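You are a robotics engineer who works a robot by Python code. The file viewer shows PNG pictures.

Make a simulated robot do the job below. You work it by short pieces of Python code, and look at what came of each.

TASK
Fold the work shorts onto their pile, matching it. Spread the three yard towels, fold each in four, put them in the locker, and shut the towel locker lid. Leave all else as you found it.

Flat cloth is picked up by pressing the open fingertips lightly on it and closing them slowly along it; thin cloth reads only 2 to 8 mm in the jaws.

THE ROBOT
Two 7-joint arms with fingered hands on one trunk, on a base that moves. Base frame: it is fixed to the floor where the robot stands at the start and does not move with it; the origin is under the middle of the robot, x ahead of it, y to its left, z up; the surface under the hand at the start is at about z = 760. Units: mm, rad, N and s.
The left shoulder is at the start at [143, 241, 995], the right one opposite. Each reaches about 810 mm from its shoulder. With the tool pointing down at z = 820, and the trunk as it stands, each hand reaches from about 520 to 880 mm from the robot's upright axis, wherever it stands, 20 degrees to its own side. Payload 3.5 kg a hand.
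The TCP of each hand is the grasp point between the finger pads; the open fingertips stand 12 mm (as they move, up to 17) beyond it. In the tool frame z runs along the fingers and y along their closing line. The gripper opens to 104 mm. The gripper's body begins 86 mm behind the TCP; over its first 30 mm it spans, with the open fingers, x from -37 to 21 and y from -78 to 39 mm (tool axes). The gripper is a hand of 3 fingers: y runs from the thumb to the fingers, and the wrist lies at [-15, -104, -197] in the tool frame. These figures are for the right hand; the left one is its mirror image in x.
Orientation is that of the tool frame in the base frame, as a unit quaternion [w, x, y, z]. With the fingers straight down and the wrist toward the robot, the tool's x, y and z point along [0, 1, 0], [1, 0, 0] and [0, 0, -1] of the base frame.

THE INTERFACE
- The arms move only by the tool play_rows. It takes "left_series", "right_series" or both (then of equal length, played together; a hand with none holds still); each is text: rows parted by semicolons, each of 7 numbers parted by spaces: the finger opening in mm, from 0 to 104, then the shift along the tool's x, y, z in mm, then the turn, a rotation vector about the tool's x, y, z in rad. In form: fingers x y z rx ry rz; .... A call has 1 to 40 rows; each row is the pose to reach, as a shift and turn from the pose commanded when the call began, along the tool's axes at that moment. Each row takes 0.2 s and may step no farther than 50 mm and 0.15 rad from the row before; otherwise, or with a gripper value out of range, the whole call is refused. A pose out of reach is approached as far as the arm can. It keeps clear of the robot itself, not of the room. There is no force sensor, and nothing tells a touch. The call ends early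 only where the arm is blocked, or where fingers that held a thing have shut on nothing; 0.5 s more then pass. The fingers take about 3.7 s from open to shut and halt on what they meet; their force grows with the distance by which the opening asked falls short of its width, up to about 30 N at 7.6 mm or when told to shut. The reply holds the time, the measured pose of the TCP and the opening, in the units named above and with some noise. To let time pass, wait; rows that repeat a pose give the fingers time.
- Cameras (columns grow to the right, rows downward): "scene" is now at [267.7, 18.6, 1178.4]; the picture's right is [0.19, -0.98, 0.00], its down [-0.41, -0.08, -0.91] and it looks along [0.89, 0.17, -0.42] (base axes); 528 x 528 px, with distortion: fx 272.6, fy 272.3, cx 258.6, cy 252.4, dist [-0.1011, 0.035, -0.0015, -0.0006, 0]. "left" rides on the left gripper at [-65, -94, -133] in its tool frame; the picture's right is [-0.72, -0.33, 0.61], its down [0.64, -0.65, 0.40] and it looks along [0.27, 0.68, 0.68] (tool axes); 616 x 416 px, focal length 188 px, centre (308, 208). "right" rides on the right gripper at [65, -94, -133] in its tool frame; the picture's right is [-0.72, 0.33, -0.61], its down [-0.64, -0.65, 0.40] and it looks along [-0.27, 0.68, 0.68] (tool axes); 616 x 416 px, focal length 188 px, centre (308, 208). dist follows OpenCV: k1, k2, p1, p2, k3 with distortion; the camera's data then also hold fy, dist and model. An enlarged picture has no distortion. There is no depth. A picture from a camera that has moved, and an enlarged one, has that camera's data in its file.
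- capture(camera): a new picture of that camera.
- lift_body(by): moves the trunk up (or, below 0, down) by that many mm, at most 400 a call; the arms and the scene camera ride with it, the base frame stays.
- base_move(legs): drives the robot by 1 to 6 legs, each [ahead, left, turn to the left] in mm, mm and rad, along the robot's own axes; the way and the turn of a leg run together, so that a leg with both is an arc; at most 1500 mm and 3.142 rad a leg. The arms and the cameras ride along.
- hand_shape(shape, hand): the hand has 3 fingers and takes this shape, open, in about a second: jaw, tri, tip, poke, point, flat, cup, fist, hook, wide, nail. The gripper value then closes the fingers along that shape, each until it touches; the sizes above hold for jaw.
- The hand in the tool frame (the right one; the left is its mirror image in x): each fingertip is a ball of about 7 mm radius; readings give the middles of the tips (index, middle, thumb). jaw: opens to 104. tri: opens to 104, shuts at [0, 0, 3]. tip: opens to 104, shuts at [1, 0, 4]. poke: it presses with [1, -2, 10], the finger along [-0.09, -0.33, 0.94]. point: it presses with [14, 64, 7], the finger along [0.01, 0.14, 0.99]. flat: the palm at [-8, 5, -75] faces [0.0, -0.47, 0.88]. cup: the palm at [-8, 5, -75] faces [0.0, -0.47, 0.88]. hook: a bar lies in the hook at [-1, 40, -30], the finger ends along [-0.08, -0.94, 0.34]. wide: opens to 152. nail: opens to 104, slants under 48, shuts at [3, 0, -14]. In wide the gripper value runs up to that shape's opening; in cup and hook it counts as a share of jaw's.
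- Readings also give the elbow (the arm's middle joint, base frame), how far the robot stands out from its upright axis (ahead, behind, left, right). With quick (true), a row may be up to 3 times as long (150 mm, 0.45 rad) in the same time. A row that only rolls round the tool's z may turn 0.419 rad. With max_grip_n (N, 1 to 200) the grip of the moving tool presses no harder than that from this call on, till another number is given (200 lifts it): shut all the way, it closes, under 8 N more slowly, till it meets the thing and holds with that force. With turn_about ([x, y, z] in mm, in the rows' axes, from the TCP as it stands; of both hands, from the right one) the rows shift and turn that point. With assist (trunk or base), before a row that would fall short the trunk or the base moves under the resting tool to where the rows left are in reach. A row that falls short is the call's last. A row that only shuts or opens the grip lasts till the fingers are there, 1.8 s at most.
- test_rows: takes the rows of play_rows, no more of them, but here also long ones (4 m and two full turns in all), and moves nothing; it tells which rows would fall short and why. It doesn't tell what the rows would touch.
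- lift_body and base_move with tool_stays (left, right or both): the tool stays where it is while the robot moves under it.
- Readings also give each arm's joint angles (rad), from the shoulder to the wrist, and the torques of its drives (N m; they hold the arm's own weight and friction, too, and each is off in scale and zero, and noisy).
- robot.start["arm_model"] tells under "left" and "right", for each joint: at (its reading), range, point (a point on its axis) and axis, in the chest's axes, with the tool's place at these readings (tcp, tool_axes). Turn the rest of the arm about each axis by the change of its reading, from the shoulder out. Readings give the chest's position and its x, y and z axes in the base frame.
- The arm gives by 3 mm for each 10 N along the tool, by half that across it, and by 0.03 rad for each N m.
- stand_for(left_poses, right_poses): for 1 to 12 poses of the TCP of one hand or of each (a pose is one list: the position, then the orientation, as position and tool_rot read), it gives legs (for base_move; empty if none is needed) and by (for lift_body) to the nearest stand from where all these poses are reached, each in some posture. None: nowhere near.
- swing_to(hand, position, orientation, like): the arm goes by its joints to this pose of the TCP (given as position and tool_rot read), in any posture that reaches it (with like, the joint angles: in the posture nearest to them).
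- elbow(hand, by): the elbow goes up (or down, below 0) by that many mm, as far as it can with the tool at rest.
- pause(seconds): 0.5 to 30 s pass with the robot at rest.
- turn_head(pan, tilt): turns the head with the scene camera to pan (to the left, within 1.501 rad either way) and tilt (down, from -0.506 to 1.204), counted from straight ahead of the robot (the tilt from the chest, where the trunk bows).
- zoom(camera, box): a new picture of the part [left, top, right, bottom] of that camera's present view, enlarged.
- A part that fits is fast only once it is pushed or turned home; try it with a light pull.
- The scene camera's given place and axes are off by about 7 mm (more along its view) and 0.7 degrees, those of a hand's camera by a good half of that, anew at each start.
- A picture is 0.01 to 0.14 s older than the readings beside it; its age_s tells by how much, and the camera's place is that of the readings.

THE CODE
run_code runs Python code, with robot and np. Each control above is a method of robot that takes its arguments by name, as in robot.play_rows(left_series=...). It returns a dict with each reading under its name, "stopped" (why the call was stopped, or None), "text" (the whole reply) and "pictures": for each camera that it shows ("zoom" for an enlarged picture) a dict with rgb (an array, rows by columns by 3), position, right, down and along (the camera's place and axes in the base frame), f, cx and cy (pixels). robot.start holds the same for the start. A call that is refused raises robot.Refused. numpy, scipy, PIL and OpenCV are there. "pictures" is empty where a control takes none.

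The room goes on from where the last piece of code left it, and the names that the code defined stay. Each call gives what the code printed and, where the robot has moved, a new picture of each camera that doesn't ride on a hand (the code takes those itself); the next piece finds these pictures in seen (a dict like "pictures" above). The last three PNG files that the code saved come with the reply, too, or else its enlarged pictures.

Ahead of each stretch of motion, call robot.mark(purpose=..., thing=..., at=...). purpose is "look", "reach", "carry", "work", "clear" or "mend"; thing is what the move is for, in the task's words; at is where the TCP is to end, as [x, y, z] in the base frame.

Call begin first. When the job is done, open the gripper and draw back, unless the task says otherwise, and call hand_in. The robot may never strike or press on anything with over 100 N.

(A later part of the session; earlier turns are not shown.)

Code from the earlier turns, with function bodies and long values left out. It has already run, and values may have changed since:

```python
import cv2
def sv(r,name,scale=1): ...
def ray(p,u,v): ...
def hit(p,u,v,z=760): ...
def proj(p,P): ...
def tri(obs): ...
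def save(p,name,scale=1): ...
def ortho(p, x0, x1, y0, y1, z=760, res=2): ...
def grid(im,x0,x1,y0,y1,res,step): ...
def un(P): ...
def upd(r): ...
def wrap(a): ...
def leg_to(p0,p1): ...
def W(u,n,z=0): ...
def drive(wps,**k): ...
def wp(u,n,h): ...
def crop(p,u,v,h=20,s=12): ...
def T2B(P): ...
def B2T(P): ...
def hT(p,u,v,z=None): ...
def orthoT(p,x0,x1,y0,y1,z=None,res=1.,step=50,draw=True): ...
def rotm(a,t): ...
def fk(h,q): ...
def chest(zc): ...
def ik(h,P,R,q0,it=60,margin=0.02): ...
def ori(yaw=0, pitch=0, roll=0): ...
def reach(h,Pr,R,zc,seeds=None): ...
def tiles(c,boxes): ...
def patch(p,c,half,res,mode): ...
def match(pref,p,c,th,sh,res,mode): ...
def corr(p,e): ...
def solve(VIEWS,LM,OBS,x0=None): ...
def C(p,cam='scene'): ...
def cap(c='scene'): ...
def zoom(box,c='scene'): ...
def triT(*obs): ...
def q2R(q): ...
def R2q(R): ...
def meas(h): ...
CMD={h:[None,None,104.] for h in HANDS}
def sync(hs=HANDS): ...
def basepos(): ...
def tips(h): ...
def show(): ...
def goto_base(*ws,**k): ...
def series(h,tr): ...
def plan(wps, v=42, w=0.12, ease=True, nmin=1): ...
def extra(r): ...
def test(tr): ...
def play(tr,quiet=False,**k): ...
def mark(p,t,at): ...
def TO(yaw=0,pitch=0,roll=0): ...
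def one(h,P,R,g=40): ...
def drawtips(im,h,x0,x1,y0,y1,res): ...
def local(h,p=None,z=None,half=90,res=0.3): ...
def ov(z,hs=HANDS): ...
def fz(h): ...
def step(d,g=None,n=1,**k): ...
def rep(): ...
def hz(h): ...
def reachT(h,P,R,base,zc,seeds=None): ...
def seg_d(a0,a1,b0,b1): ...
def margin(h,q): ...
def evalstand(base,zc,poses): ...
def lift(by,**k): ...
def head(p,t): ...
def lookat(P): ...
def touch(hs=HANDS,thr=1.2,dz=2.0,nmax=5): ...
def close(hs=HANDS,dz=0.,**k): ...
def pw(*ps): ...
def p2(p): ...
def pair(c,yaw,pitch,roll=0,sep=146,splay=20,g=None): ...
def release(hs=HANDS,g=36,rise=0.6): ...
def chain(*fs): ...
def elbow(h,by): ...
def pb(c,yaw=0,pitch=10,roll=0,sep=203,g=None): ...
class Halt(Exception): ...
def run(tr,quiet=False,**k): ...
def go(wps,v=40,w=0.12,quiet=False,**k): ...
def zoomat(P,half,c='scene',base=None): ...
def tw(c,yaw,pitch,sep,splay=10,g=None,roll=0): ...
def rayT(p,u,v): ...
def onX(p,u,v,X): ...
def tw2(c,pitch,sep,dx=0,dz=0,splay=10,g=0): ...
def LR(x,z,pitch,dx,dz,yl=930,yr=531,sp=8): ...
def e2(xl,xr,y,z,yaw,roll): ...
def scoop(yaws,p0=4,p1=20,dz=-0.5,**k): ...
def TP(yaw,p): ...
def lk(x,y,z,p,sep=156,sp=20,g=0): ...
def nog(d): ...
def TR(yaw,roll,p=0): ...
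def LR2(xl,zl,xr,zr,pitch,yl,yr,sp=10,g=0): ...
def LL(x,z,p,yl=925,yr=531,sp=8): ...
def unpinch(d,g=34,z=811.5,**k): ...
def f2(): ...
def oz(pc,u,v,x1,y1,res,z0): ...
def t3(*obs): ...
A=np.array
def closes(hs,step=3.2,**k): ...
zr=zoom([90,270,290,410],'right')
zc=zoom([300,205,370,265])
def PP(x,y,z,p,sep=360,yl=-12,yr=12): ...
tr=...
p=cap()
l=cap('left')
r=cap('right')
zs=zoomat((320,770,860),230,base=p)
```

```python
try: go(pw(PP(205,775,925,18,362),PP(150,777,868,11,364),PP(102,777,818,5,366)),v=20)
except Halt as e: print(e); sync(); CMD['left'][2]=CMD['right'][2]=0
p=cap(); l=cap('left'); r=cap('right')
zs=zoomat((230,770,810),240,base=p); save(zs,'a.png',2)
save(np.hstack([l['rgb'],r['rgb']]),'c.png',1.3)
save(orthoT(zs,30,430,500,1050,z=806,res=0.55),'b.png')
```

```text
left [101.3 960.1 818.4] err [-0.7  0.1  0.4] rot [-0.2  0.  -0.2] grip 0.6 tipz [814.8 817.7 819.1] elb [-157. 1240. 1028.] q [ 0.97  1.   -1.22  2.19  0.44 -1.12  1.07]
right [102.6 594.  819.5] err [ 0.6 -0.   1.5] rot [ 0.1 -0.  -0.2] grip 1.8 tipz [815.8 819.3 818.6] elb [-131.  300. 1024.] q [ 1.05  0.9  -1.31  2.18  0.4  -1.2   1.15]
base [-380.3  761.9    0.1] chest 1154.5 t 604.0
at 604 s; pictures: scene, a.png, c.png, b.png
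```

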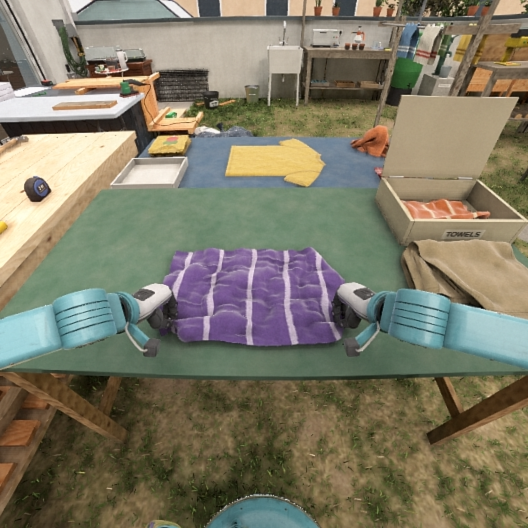

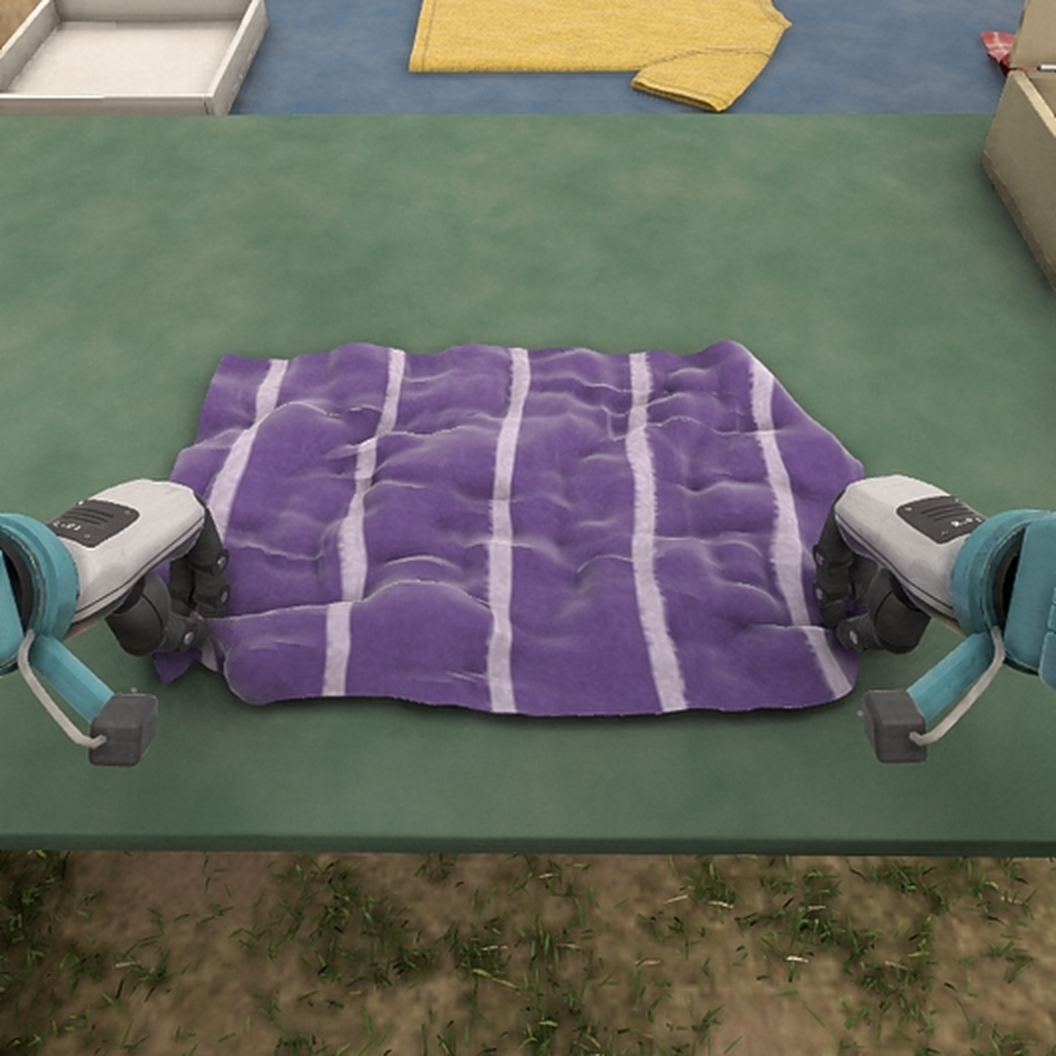

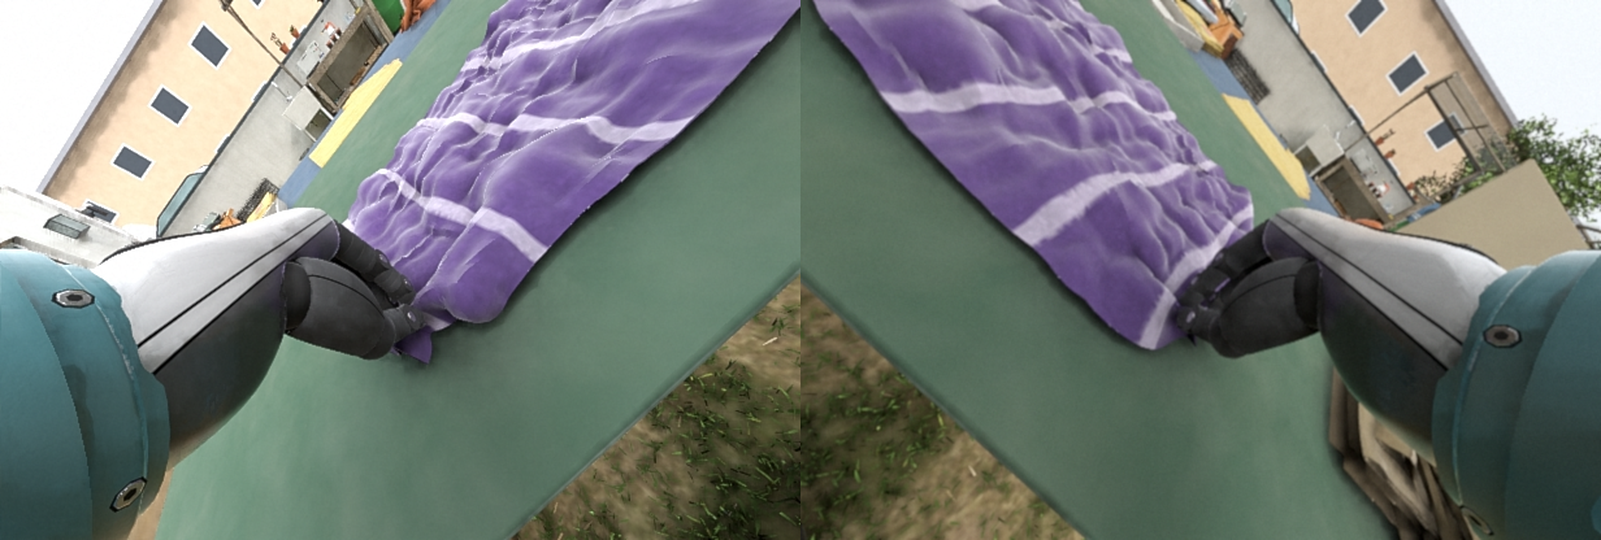

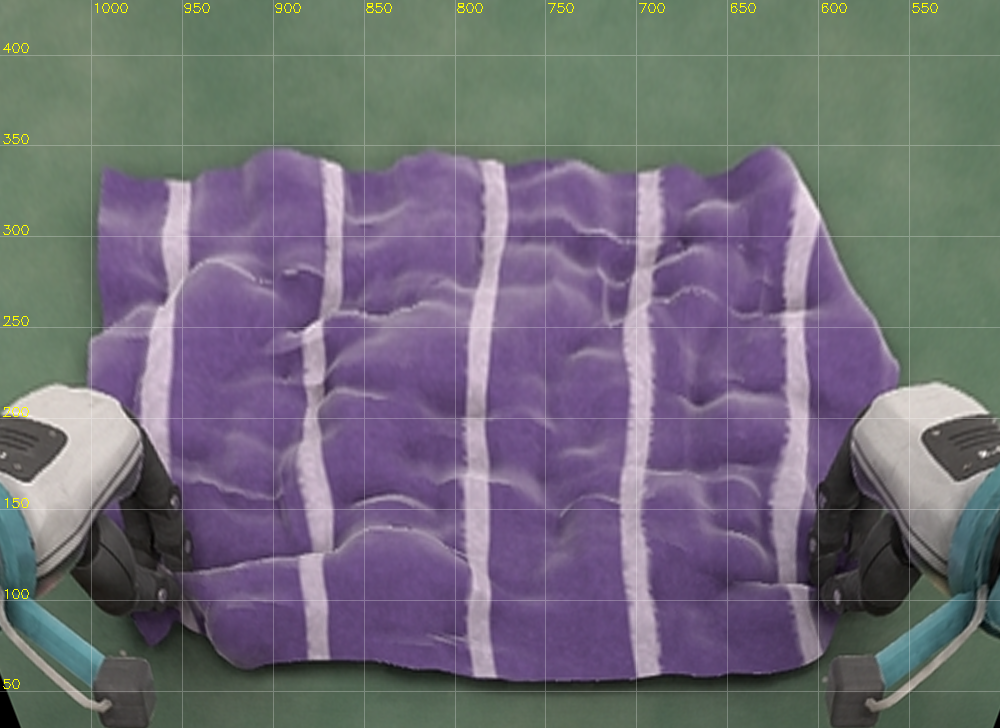

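```python
mark('clear','purple yard towel',(120,777,880))
tr={}
for h,s in (('left',1),('right',-1)):
    P=CMD[h][0].copy(); rows=[(A([P[0],P[1],814.]),TP(-s*18,4),0)]
    for i in range(1,8):
        f=i/7; yaw=-s*(18+20*f); g=36*f
        d=-A([np.cos(np.radians(yaw)),np.sin(np.radians(yaw)),0])*g*0.42
        rows.append((A([P[0],P[1],813.2])+d,TP(yaw,3),g))
    tr[h]=rows
t0=tr
tr=chain(lambda:t0, lambda:plan({'left':[(CMD['left'][0]+[0,0,25],None,36),((120,965,885),TP(-25,5),36)],'right':[(CMD['right'][0]+[0,0,25],None,36),((120,575,885),TP(25,5),36)]},v=26))
run(tr)
p=cap(); l=cap('left'); r=cap('right')
zs=zoomat((210,770,810),240,base=p); save(zs,'a.png',2)
save(np.hstack([orthoT(l,20,250,870,1070,z=805,res=0.35,step=20),orthoT(r,20,250,490,690,z=805,res=0.35,step=20)]),'c.png')
save(zoomat((290,600,810),80,base=p),'b.png',1.6)
```

```text
left [119.7 965.2 885.5] err [-0.3  0.2  0.5] rot [ 0.2 -0.2 -0.1] grip 37.2 tipz [883.6 884.6 880.2] elb [-150. 1256. 1074.] q [ 1.21  1.09 -1.23  2.17  0.82 -1.    0.73]
right [121.  575.2 885.3] err [1.  0.2 0.3] rot [-0.2  0.1 -0.2] grip 35.4 tipz [883.7 883.5 879.9] elb [-133.  276. 1076.] q [ 1.27  1.03 -1.3   2.17  0.79 -1.03  0.8 ]
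base [-380.3  761.9    0.1] chest 1153.9 t 607.1
at 607 s; pictures: scene, a.png, c.png, b.png
```

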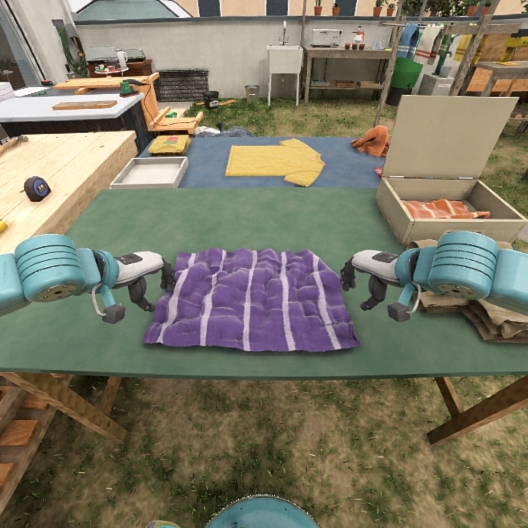

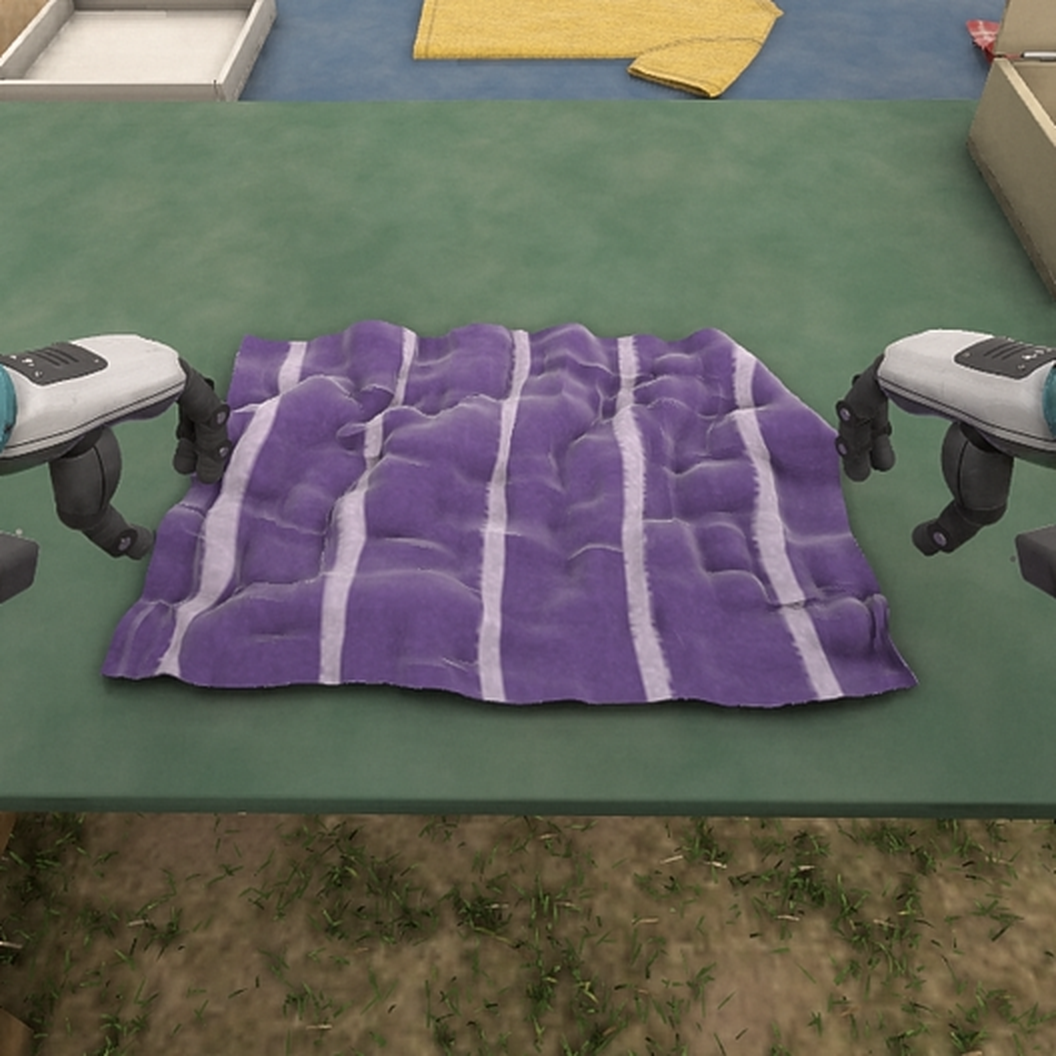

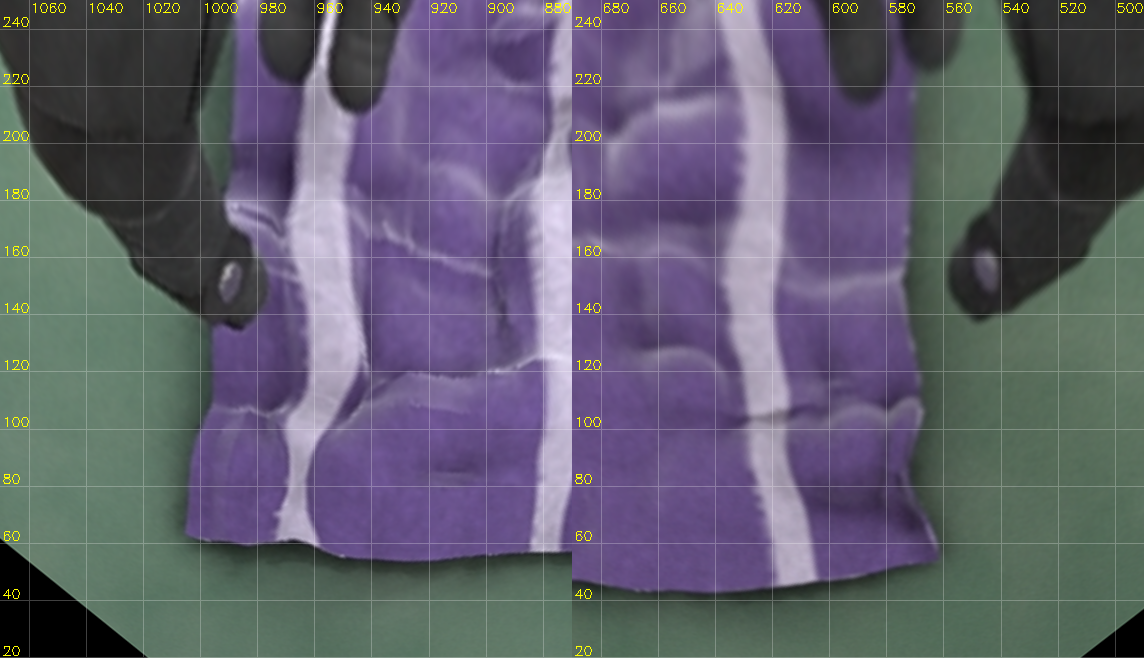

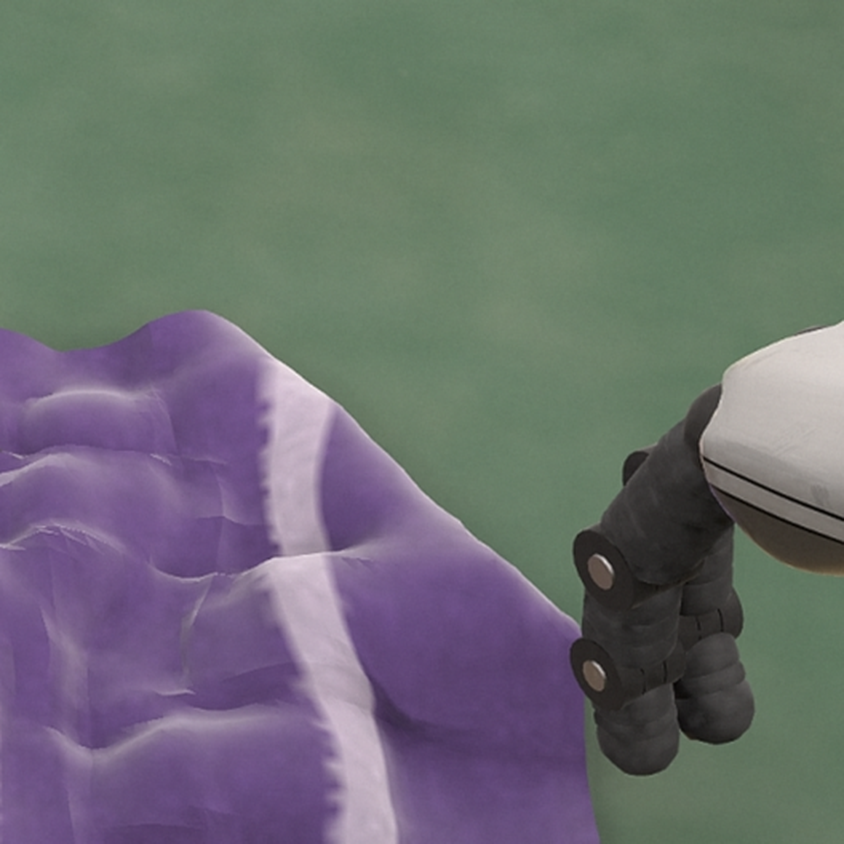

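```python
b=(-380.3,761.9,0.1)
for bb in [b,(-340,762,0),(-330,790,0),(-320,790,5)]:
  print(bb)
  for h,yaw in [('right',-60),('right',-45),('right',-35),('right',110),('right',90),('left',-60)]:
    print('  ',h,yaw,evalstand(bb,1154,[{h:(A([288,625,811.]),TP(yaw,-3))},{h:(A([262,668,818.]),TP(yaw,20))},{h:(A([305,600,812.]),TP(yaw,0))}]))
save(orthoT(zs,30,400,520,1040,z=806,res=0.55),'b.png')
```

```text
(-380.3, 761.9, 0.1)
   right -60 ['0.41,e0.7', '0.20,e0.7', '0.39,e0.6']
   right -45 ['0.52,e0.9', '0.28,e1.1', '0.56,e0.9']
   right -35 ['0.59,e1.0', '0.36,e1.3', '0.64,e1.0']
   right 110 ['Xr', 'Xr', 'Xr']
   right 90 ['Xr', 'Xr', 'Xr']
   left -60 ['Xl', '0.47,e0.9', 'Xl']
(-340, 762, 0)
   right -60 ['0.30,e1.1', '0.09,e1.0', '0.33,e1.0']
   right -45 ['0.40,e1.2', '0.14,e1.3', '0.44,e1.2']
   right -35 ['0.48,e1.3', '0.23,e1.5', '0.52,e1.3']
   right 110 ['Xr', 'Xr', 'Xr']
   right 90 ['0.58,e0.6', '0.74,e0.8', 'Xr']
   left -60 ['Xl', '0.60,e1.2', 'Xl']
(-330, 790, 0)
   right -60 ['0.28,e1.2', '0.08,e1.2', '0.31,e1.1']
   right -45 ['0.39,e1.3', '0.11,e1.4', '0.43,e1.3']
   right -35 ['0.48,e1.4', '0.21,e1.6', '0.52,e1.4']
   right 110 ['Xr', 'Xr', 'Xr']
   right 90 ['0.67,e0.7', '0.72,e0.9', '0.34,e0.4']
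   left -60 ['Xl', '0.54,e1.2', 'Xl']
(-320, 790, 5)
   right -60 ['0.21,e1.4', '0.04,e1.4', '0.24,e1.4']
   right -45 ['0.33,e1.5', '0.03,e1.6', '0.37,e1.5']
   right -35 ['0.42,e1.6', '0.13,e1.7', '0.47,e1.6']
   right 110 ['0.48,e0.7', '0.37,e0.5', 'Xr']
   right 90 ['0.70,e1.0', '0.79,e1.1', '0.65,e0.9']
   left -60 ['Xl', '0.41,e1.1', 'Xl']
at 607 s; pictures: b.png
```

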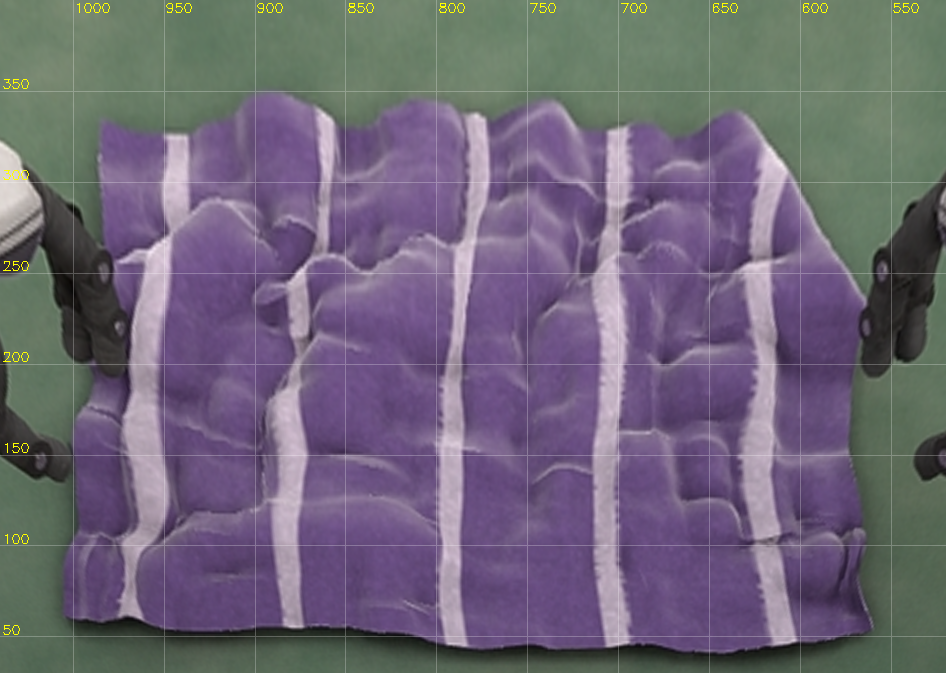

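```python
mark('reach','purple yard towel (tucked corner)',(283,620,812))
go({'right':[((220,605,885),TP(-15,2),40),((281,622,858),TP(-56,-2),42)],'left':[((220,960,885),TP(-15,4),36),((300,956,862),TP(-8,3),36)]},v=36)
p=cap(); save(zoomat((290,610,810),90,base=p),'a.png',1.6)
save(np.hstack([local('left',z=804,half=75,res=0.25),local('right',z=808,half=75,res=0.25)]),'c.png')
save(hz('right'),'b.png',1.5)
```

```text
left [300.  956.1 861.9] err [ 0.   0.1 -0.1] rot [-0.2 -0.  -0.1] grip 37.2 tipz [859.2 860.  857.6] elb [ -45. 1142. 1056.] q [ 1.35  0.57 -1.23  1.31  0.82 -1.01  0.65]
right [281.3 622.1 858.6] err [0.3 0.1 0.6] rot [-0.   0.1 -0.3] grip 40.8 tipz [854.  852.8 856.8] elb [  -6.  523. 1063.] q [ 1.42  0.08 -1.23  0.9   0.52 -1.69  1.69]
base [-380.3  761.9    0.1] chest 1154.1 t 610.3
at 610 s; pictures: scene, a.png, c.png, b.png
```

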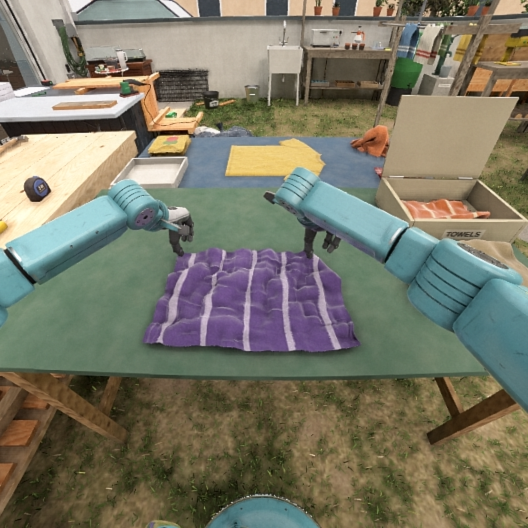

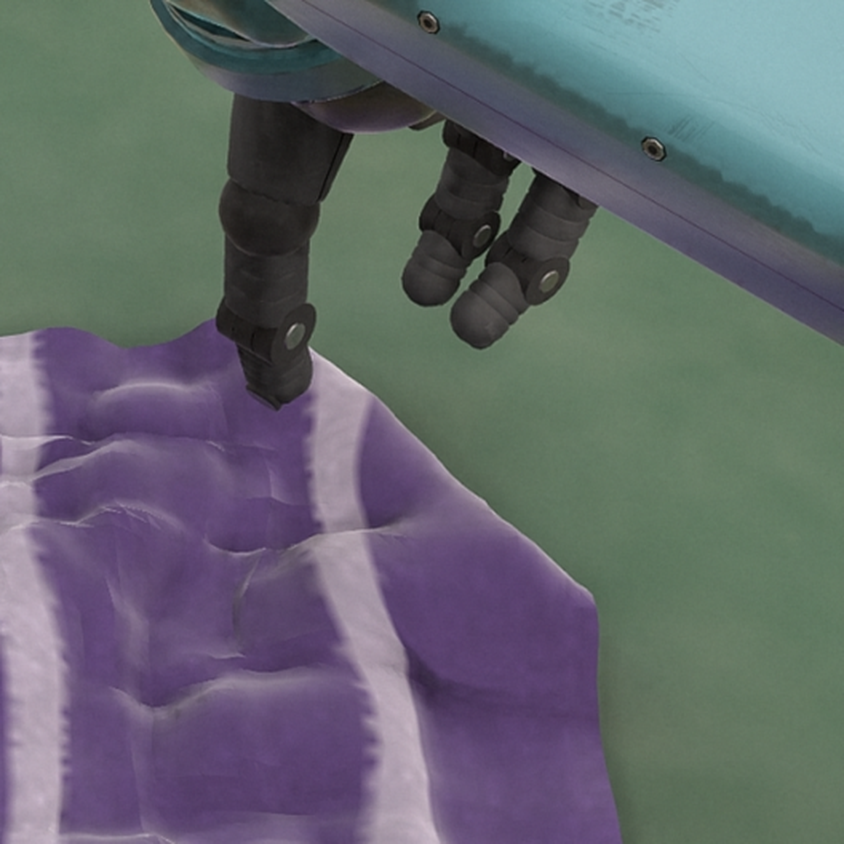

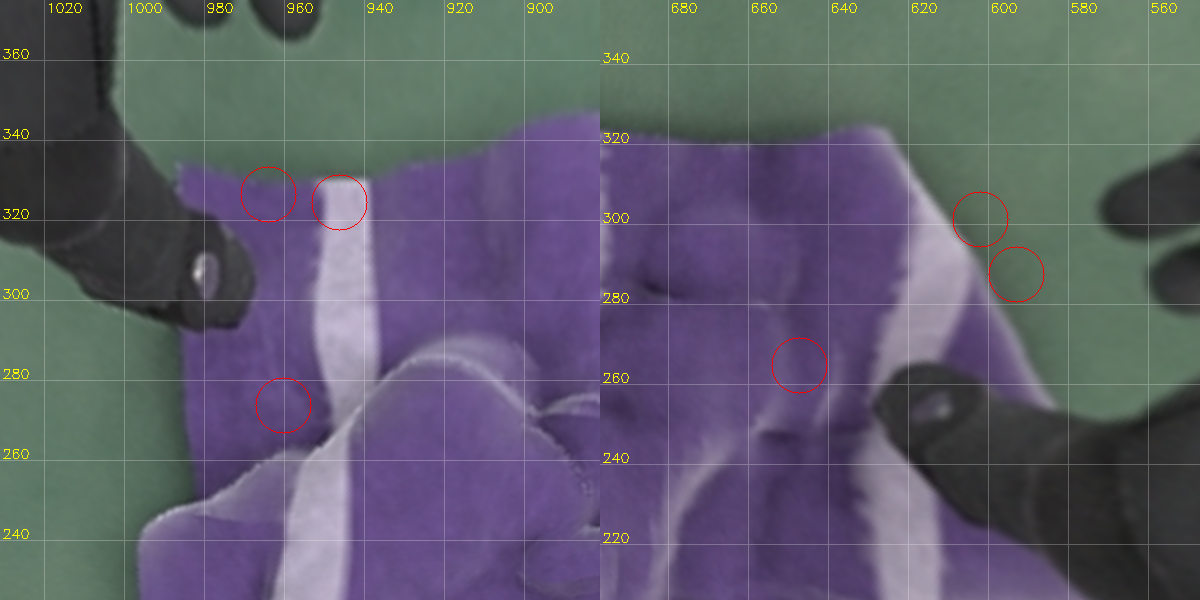

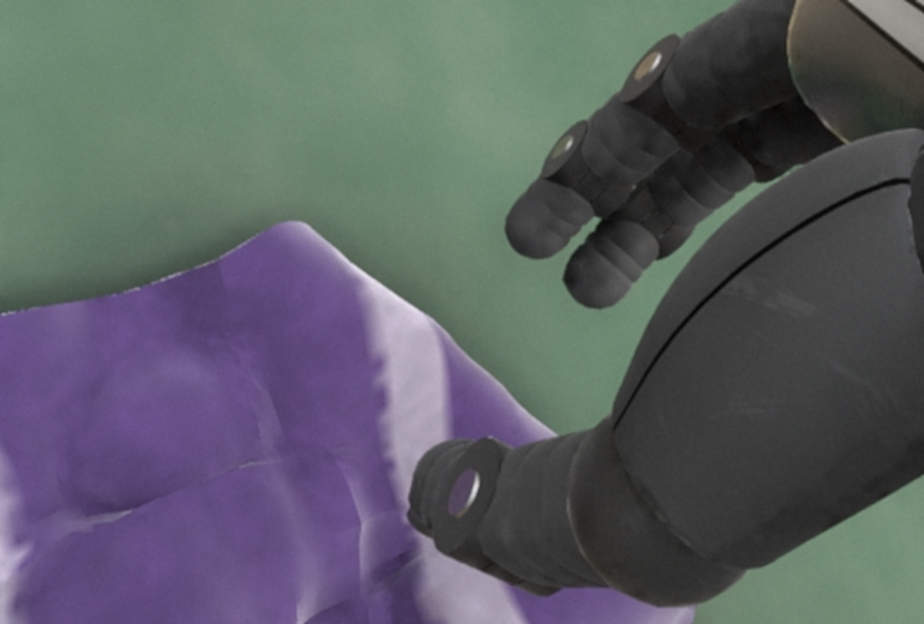

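```python
PR=A([282,620,811.5])
go({'right':[(PR+[0,0,18],TP(-58,-2),42),(PR,TP(-58,-2),42)]},v=18,quiet=True)
closes(['right'],step=4.2)
mark('work','purple yard towel (turn out its corner)',(270,640,872))
try: go({'right':[(PR+[-2,3,25],TP(-58,2),0),(PR+[-12,20,60],TP(-56,12),0)]},v=16)
except Halt as e: print(e); sync(); CMD['right'][2]=0
p=cap(); save(zoomat((280,630,830),90,base=p),'a.png',1.6)
save(hz('right'),'b.png',1.5)
save(zoom([380,0,560,140],'left'),'c.png',1.5)
```

```text
left [299.7 956.1 861.8] err [-0.3  0.1 -0.2] rot [-0.2 -0.  -0.1] grip 37.2 tipz [859.1 859.9 857.5] elb [ -45. 1142. 1055.] q [ 1.35  0.57 -1.23  1.31  0.82 -1.01  0.65]
right [282.4 620.  812.3] err [0.4 0.  0.8] rot [-0.2  0.1 -0.2] grip 3.3 tipz [808.1 810.2 811.8] elb [ -12.  540. 1047.] q [ 1.36  0.02 -1.24  0.75  0.48 -1.58  1.72]
base [-380.3  761.9    0.1] chest 1154.1 t 615.5
left [299.7 956.1 861.7] err [-0.3  0.1 -0.3] rot [-0.2 -0.  -0.1] grip 37.2 tipz [859.  859.8 857.4] elb [ -45. 1142. 1056.] q [ 1.35  0.57 -1.23  1.31  0.82 -1.01  0.65]
right [270.5 639.9 872. ] err [ 0.5 -0.1  0.5] rot [-0.1  0.1  0.2] grip 0.0 tipz [869.9 869.9 871.3] elb [  -8.  541. 1060.] q [ 1.42  0.02 -1.37  0.99  0.38 -1.81  1.82]
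base [-380.3  761.9    0.1] chest 1154.4 t 617.2
at 617 s; pictures: scene, a.png, b.png, c.png
```

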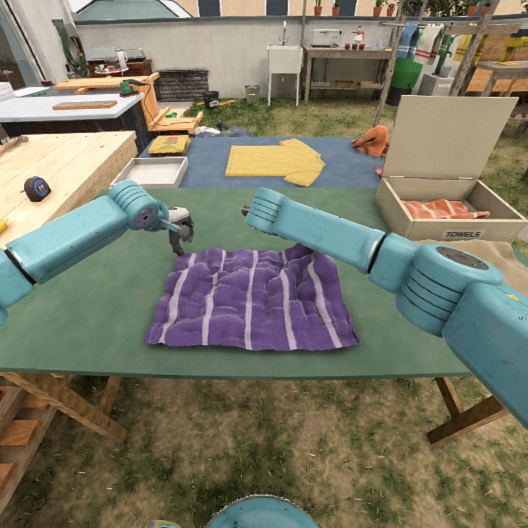

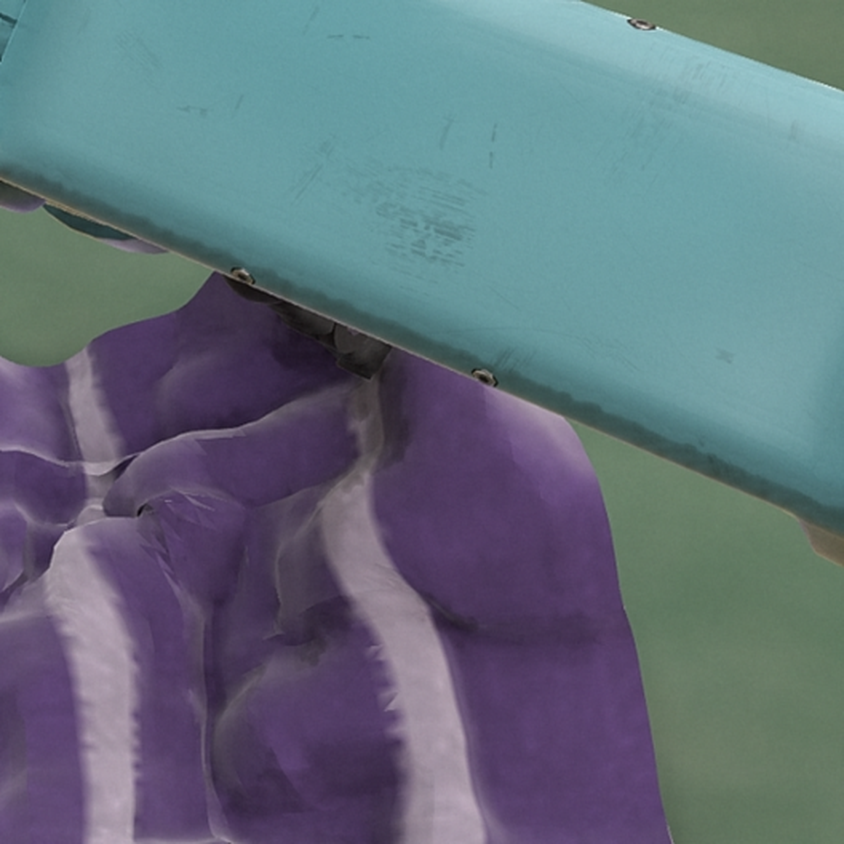

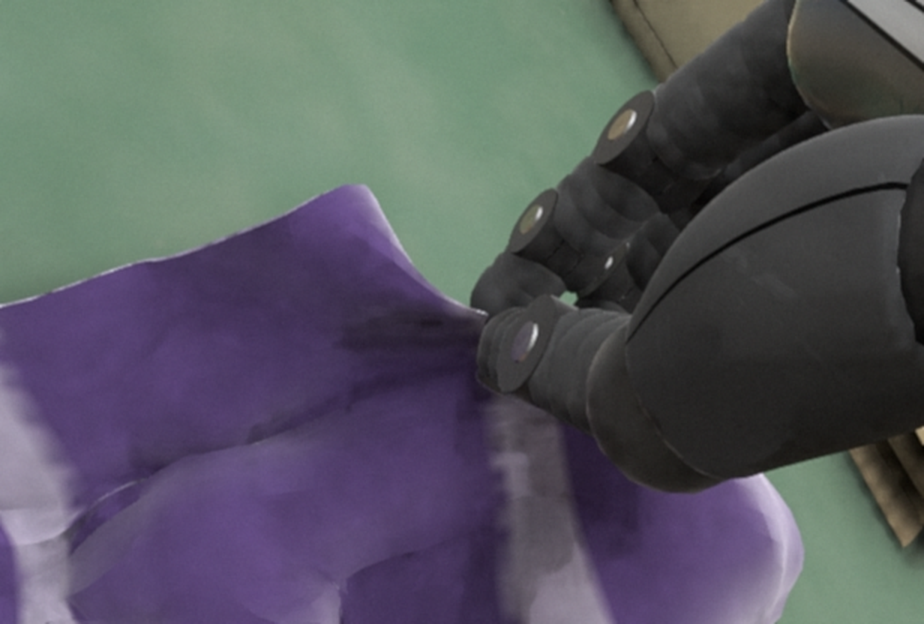

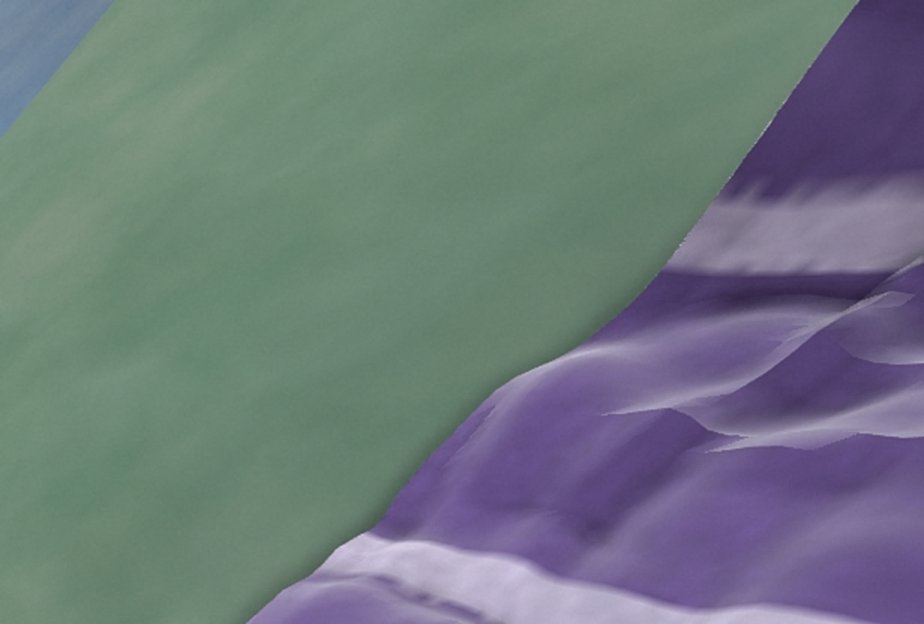

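```python
for yaw,pt in [(-56,25),(-56,35),(-45,30),(-45,40),(-35,40),(-35,50)]:
    print(yaw,pt,evalstand(b,1154,[{'right':(A(P),TP(yaw,pt))} for P in ([264,650,868.],[258,660,822.])]))
save(cap('left'),'a.png',1.6); save(cap('right'),'b.png',1.6)
```

```text
-56 25 ['0.17,e1.0', '0.19,e0.8']
-56 35 ['0.10,e0.9', '0.19,e0.7']
-45 30 ['0.14,e1.2', '0.21,e1.1']
-45 40 ['0.10,e1.2', '0.17,e1.0']
-35 40 ['0.18,e1.4', '0.24,e1.2']
-35 50 ['0.15,e1.3', '0.22,e1.1']
at 617 s; pictures: a.png, b.png
```

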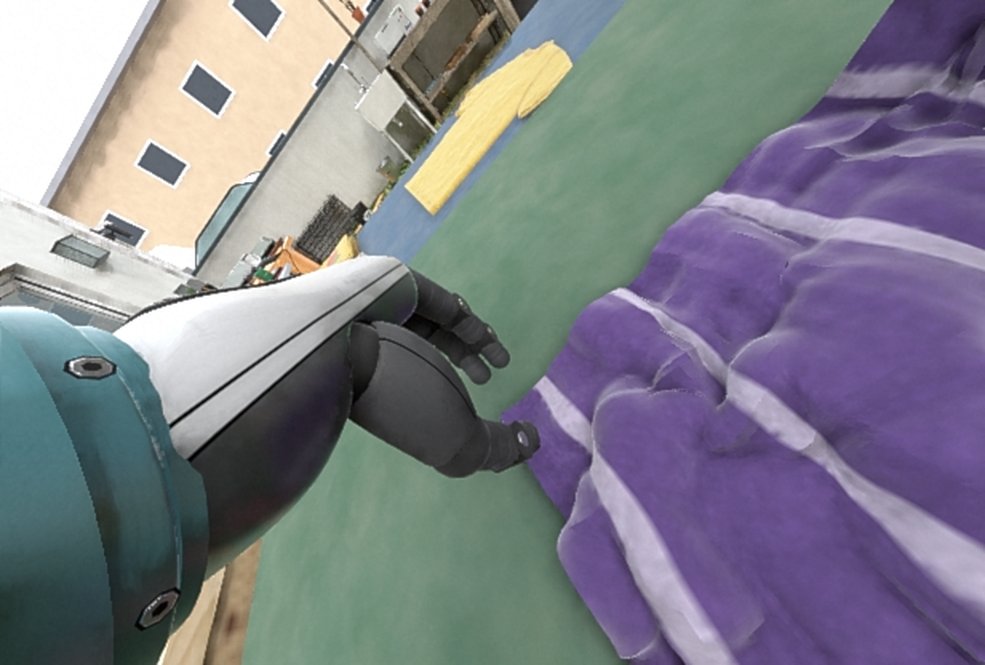

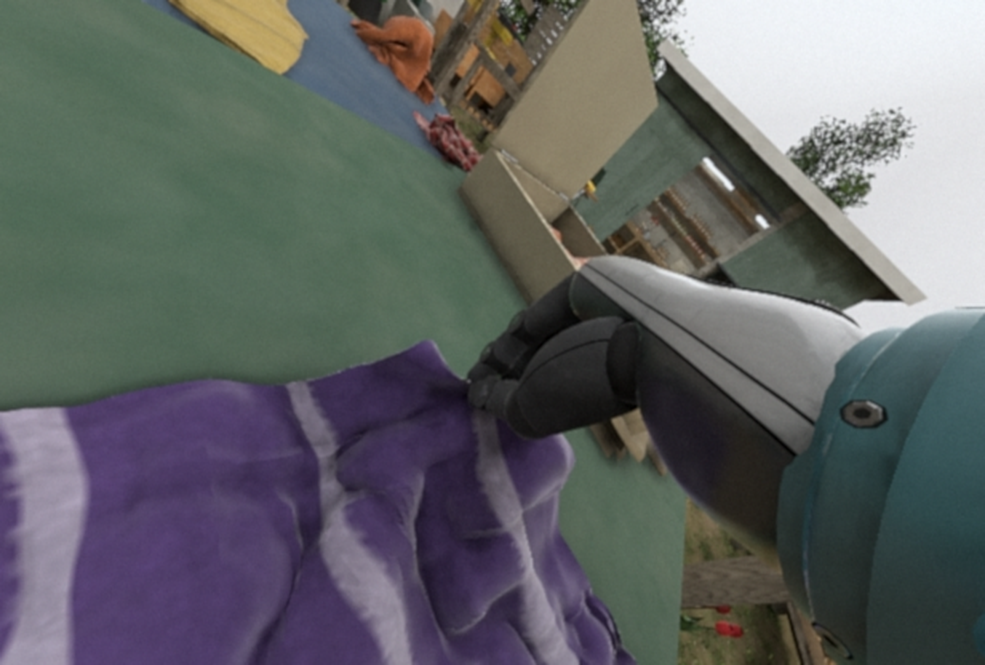

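```python
try: go({'right':[((261,655,870),TP(-48,35),0),((251,671,848),TP(-48,36),0),((246,679,828),TP(-48,34),0)]},v=16,w=0.1)
except Halt as e: print(e); sync(); CMD['right'][2]=0
p=cap(); save(zoomat((270,640,820),100,base=p),'a.png',1.6)
save(zoom([170,150,400,330],'right'),'b.png',1.5)
save(zoom([440,0,616,140],'left'),'c.png',1.5)
```

```text
left [299.7 956.  861.8] err [-0.3  0.  -0.2] rot [-0.2 -0.  -0.1] grip 37.2 tipz [859.1 859.9 857.5] elb [ -45. 1142. 1056.] q [ 1.35  0.57 -1.23  1.31  0.82 -1.01  0.65]
right [246.5 679.  828.2] err [0.5 0.  0.2] rot [-0.3 -0.1 -0.1] grip 0.0 tipz [829.  827.7 827.4] elb [ -33.  587. 1017.] q [ 1.28 -0.13 -1.64  0.94  0.06 -1.85  1.97]
base [-380.3  761.9    0.1] chest 1154.4 t 619.6
at 620 s; pictures: scene, a.png, b.png, c.png
```

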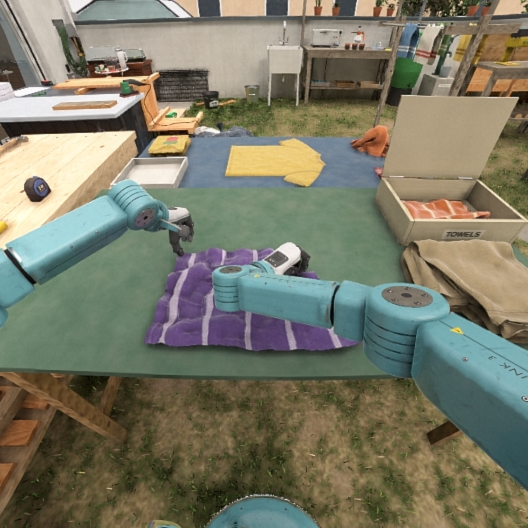

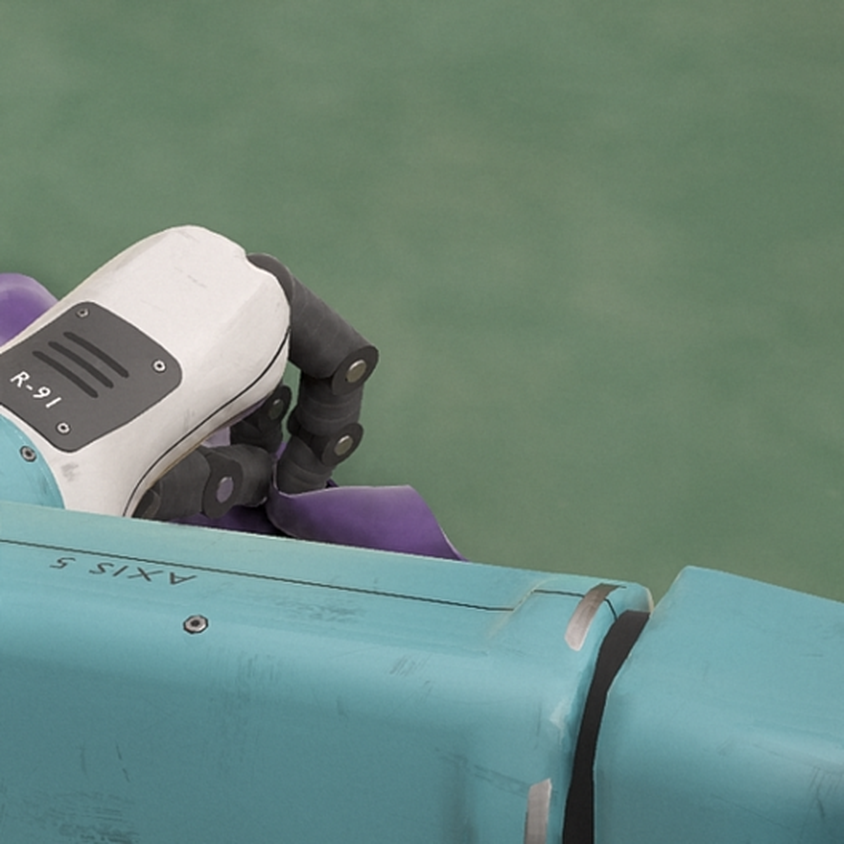

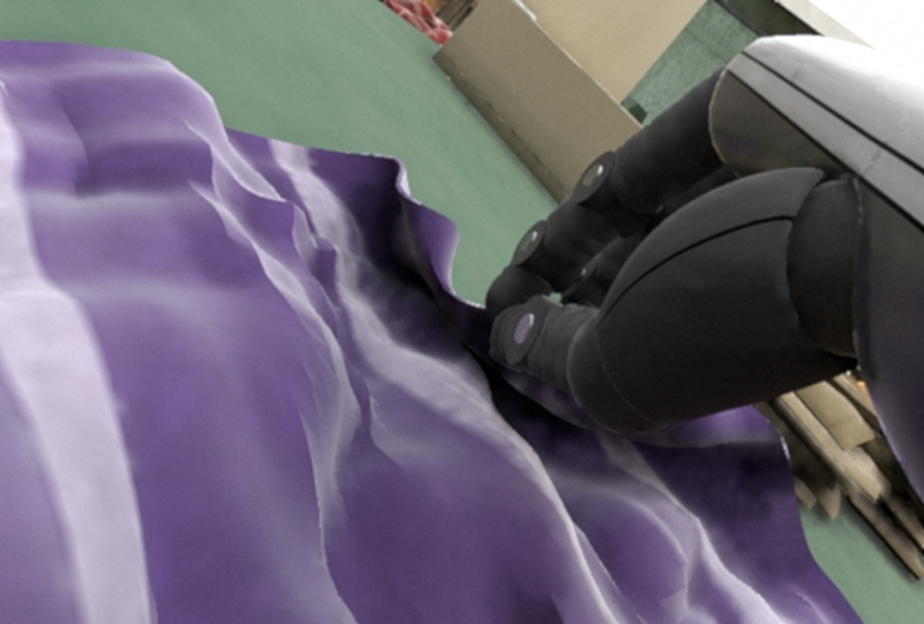

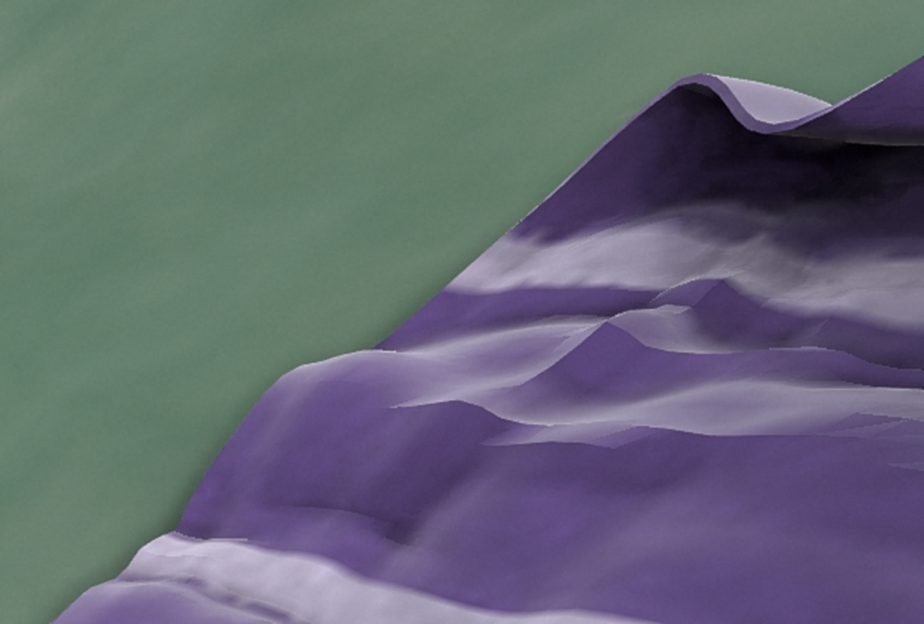

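```python
mark('clear','purple yard towel',(285,600,885))
tr=chain(lambda:release(['right'],g=24,rise=2.0),
         lambda:plan({'right':[((250,672,868),TP(-44,26),30),((275,615,890),TP(-5,6),34),((290,575,885),TP(25,3),34)]},v=34))
run(tr)
p=cap(); save(zoomat((260,660,820),130,base=p),'a.png',1.6)
save(local('right',z=808,half=130,res=0.35),'b.png')
```

```text
left [299.7 956.1 861.7] err [-0.3  0.1 -0.3] rot [-0.2 -0.  -0.1] grip 37.2 tipz [859.  859.8 857.4] elb [ -45. 1142. 1056.] q [ 1.35  0.57 -1.23  1.31  0.82 -1.01  0.65]
right [290.2 574.7 885.7] err [ 0.2 -0.3  0.7] rot [ 0.2 -0.  -0. ] grip 34.2 tipz [883.5 883.  881.3] elb [ -44.  363. 1093.] q [ 1.5   0.64 -1.41  1.31  1.19 -0.86  0.3 ]
base [-380.3  761.9    0.1] chest 1154.3 t 623.9
at 624 s; pictures: scene, a.png, b.png
```

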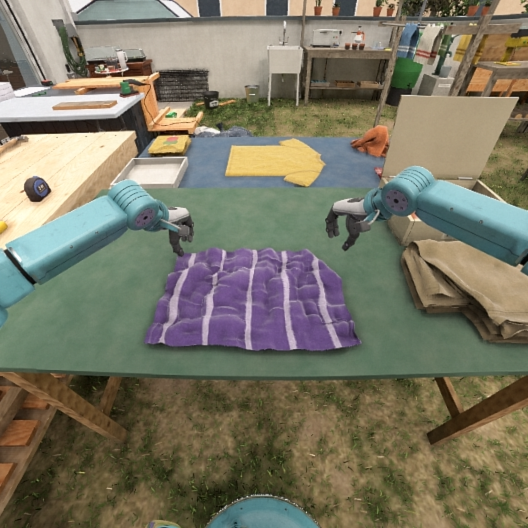

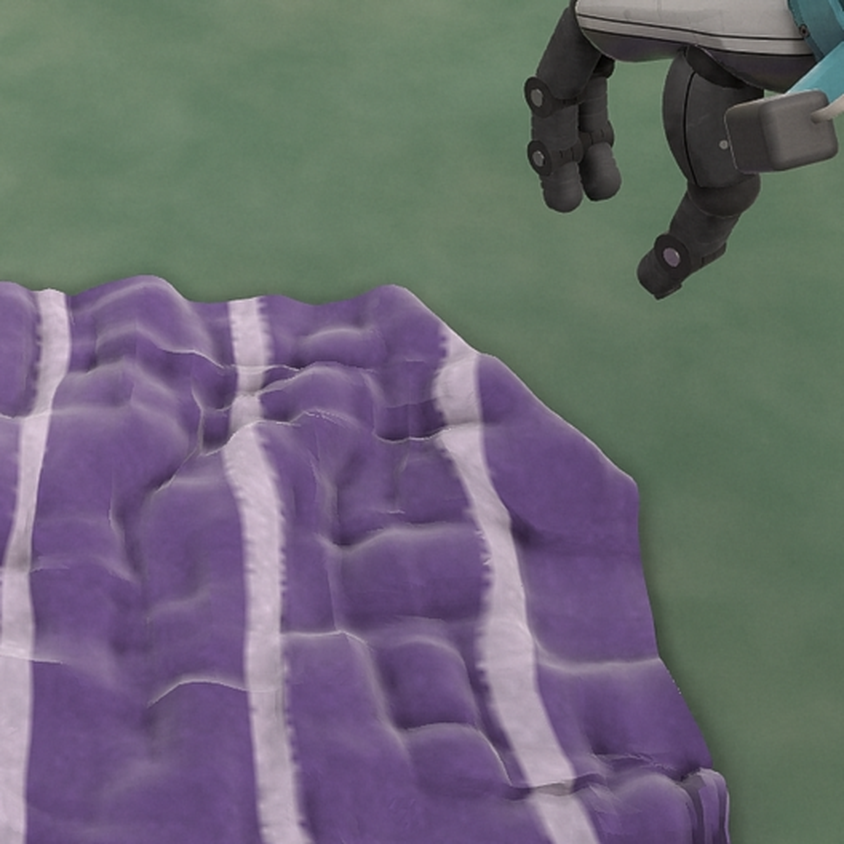

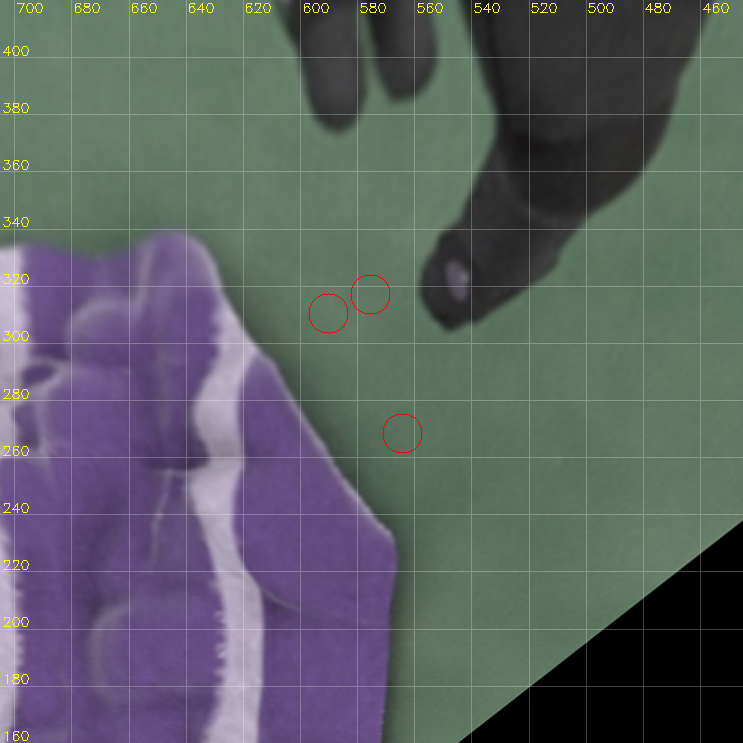

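```python
zs=zoomat((200,780,810),250,base=p)
im=orthoT(zs,20,400,520,1040,z=808,res=0.5,draw=False).astype(int)
m=((im[...,2]-im[...,1])>12)&((im[...,0]-im[...,1])>4)
m=cv2.morphologyEx(m.astype(np.uint8),cv2.MORPH_CLOSE,np.ones((9,9),np.uint8))
print(m.sum()*.25, m.sum()*.25/(440*295))
save(orthoT(zs,20,400,520,1040,z=808,res=0.5),'a.png'); save((m*255).astype(np.uint8),'b.png',0.6)
save(zoom([130,180,310,330],'right'),'c.png',1.5)
```

```text
117368.25 0.9042238058551618
at 624 s; pictures: a.png, b.png, c.png
```

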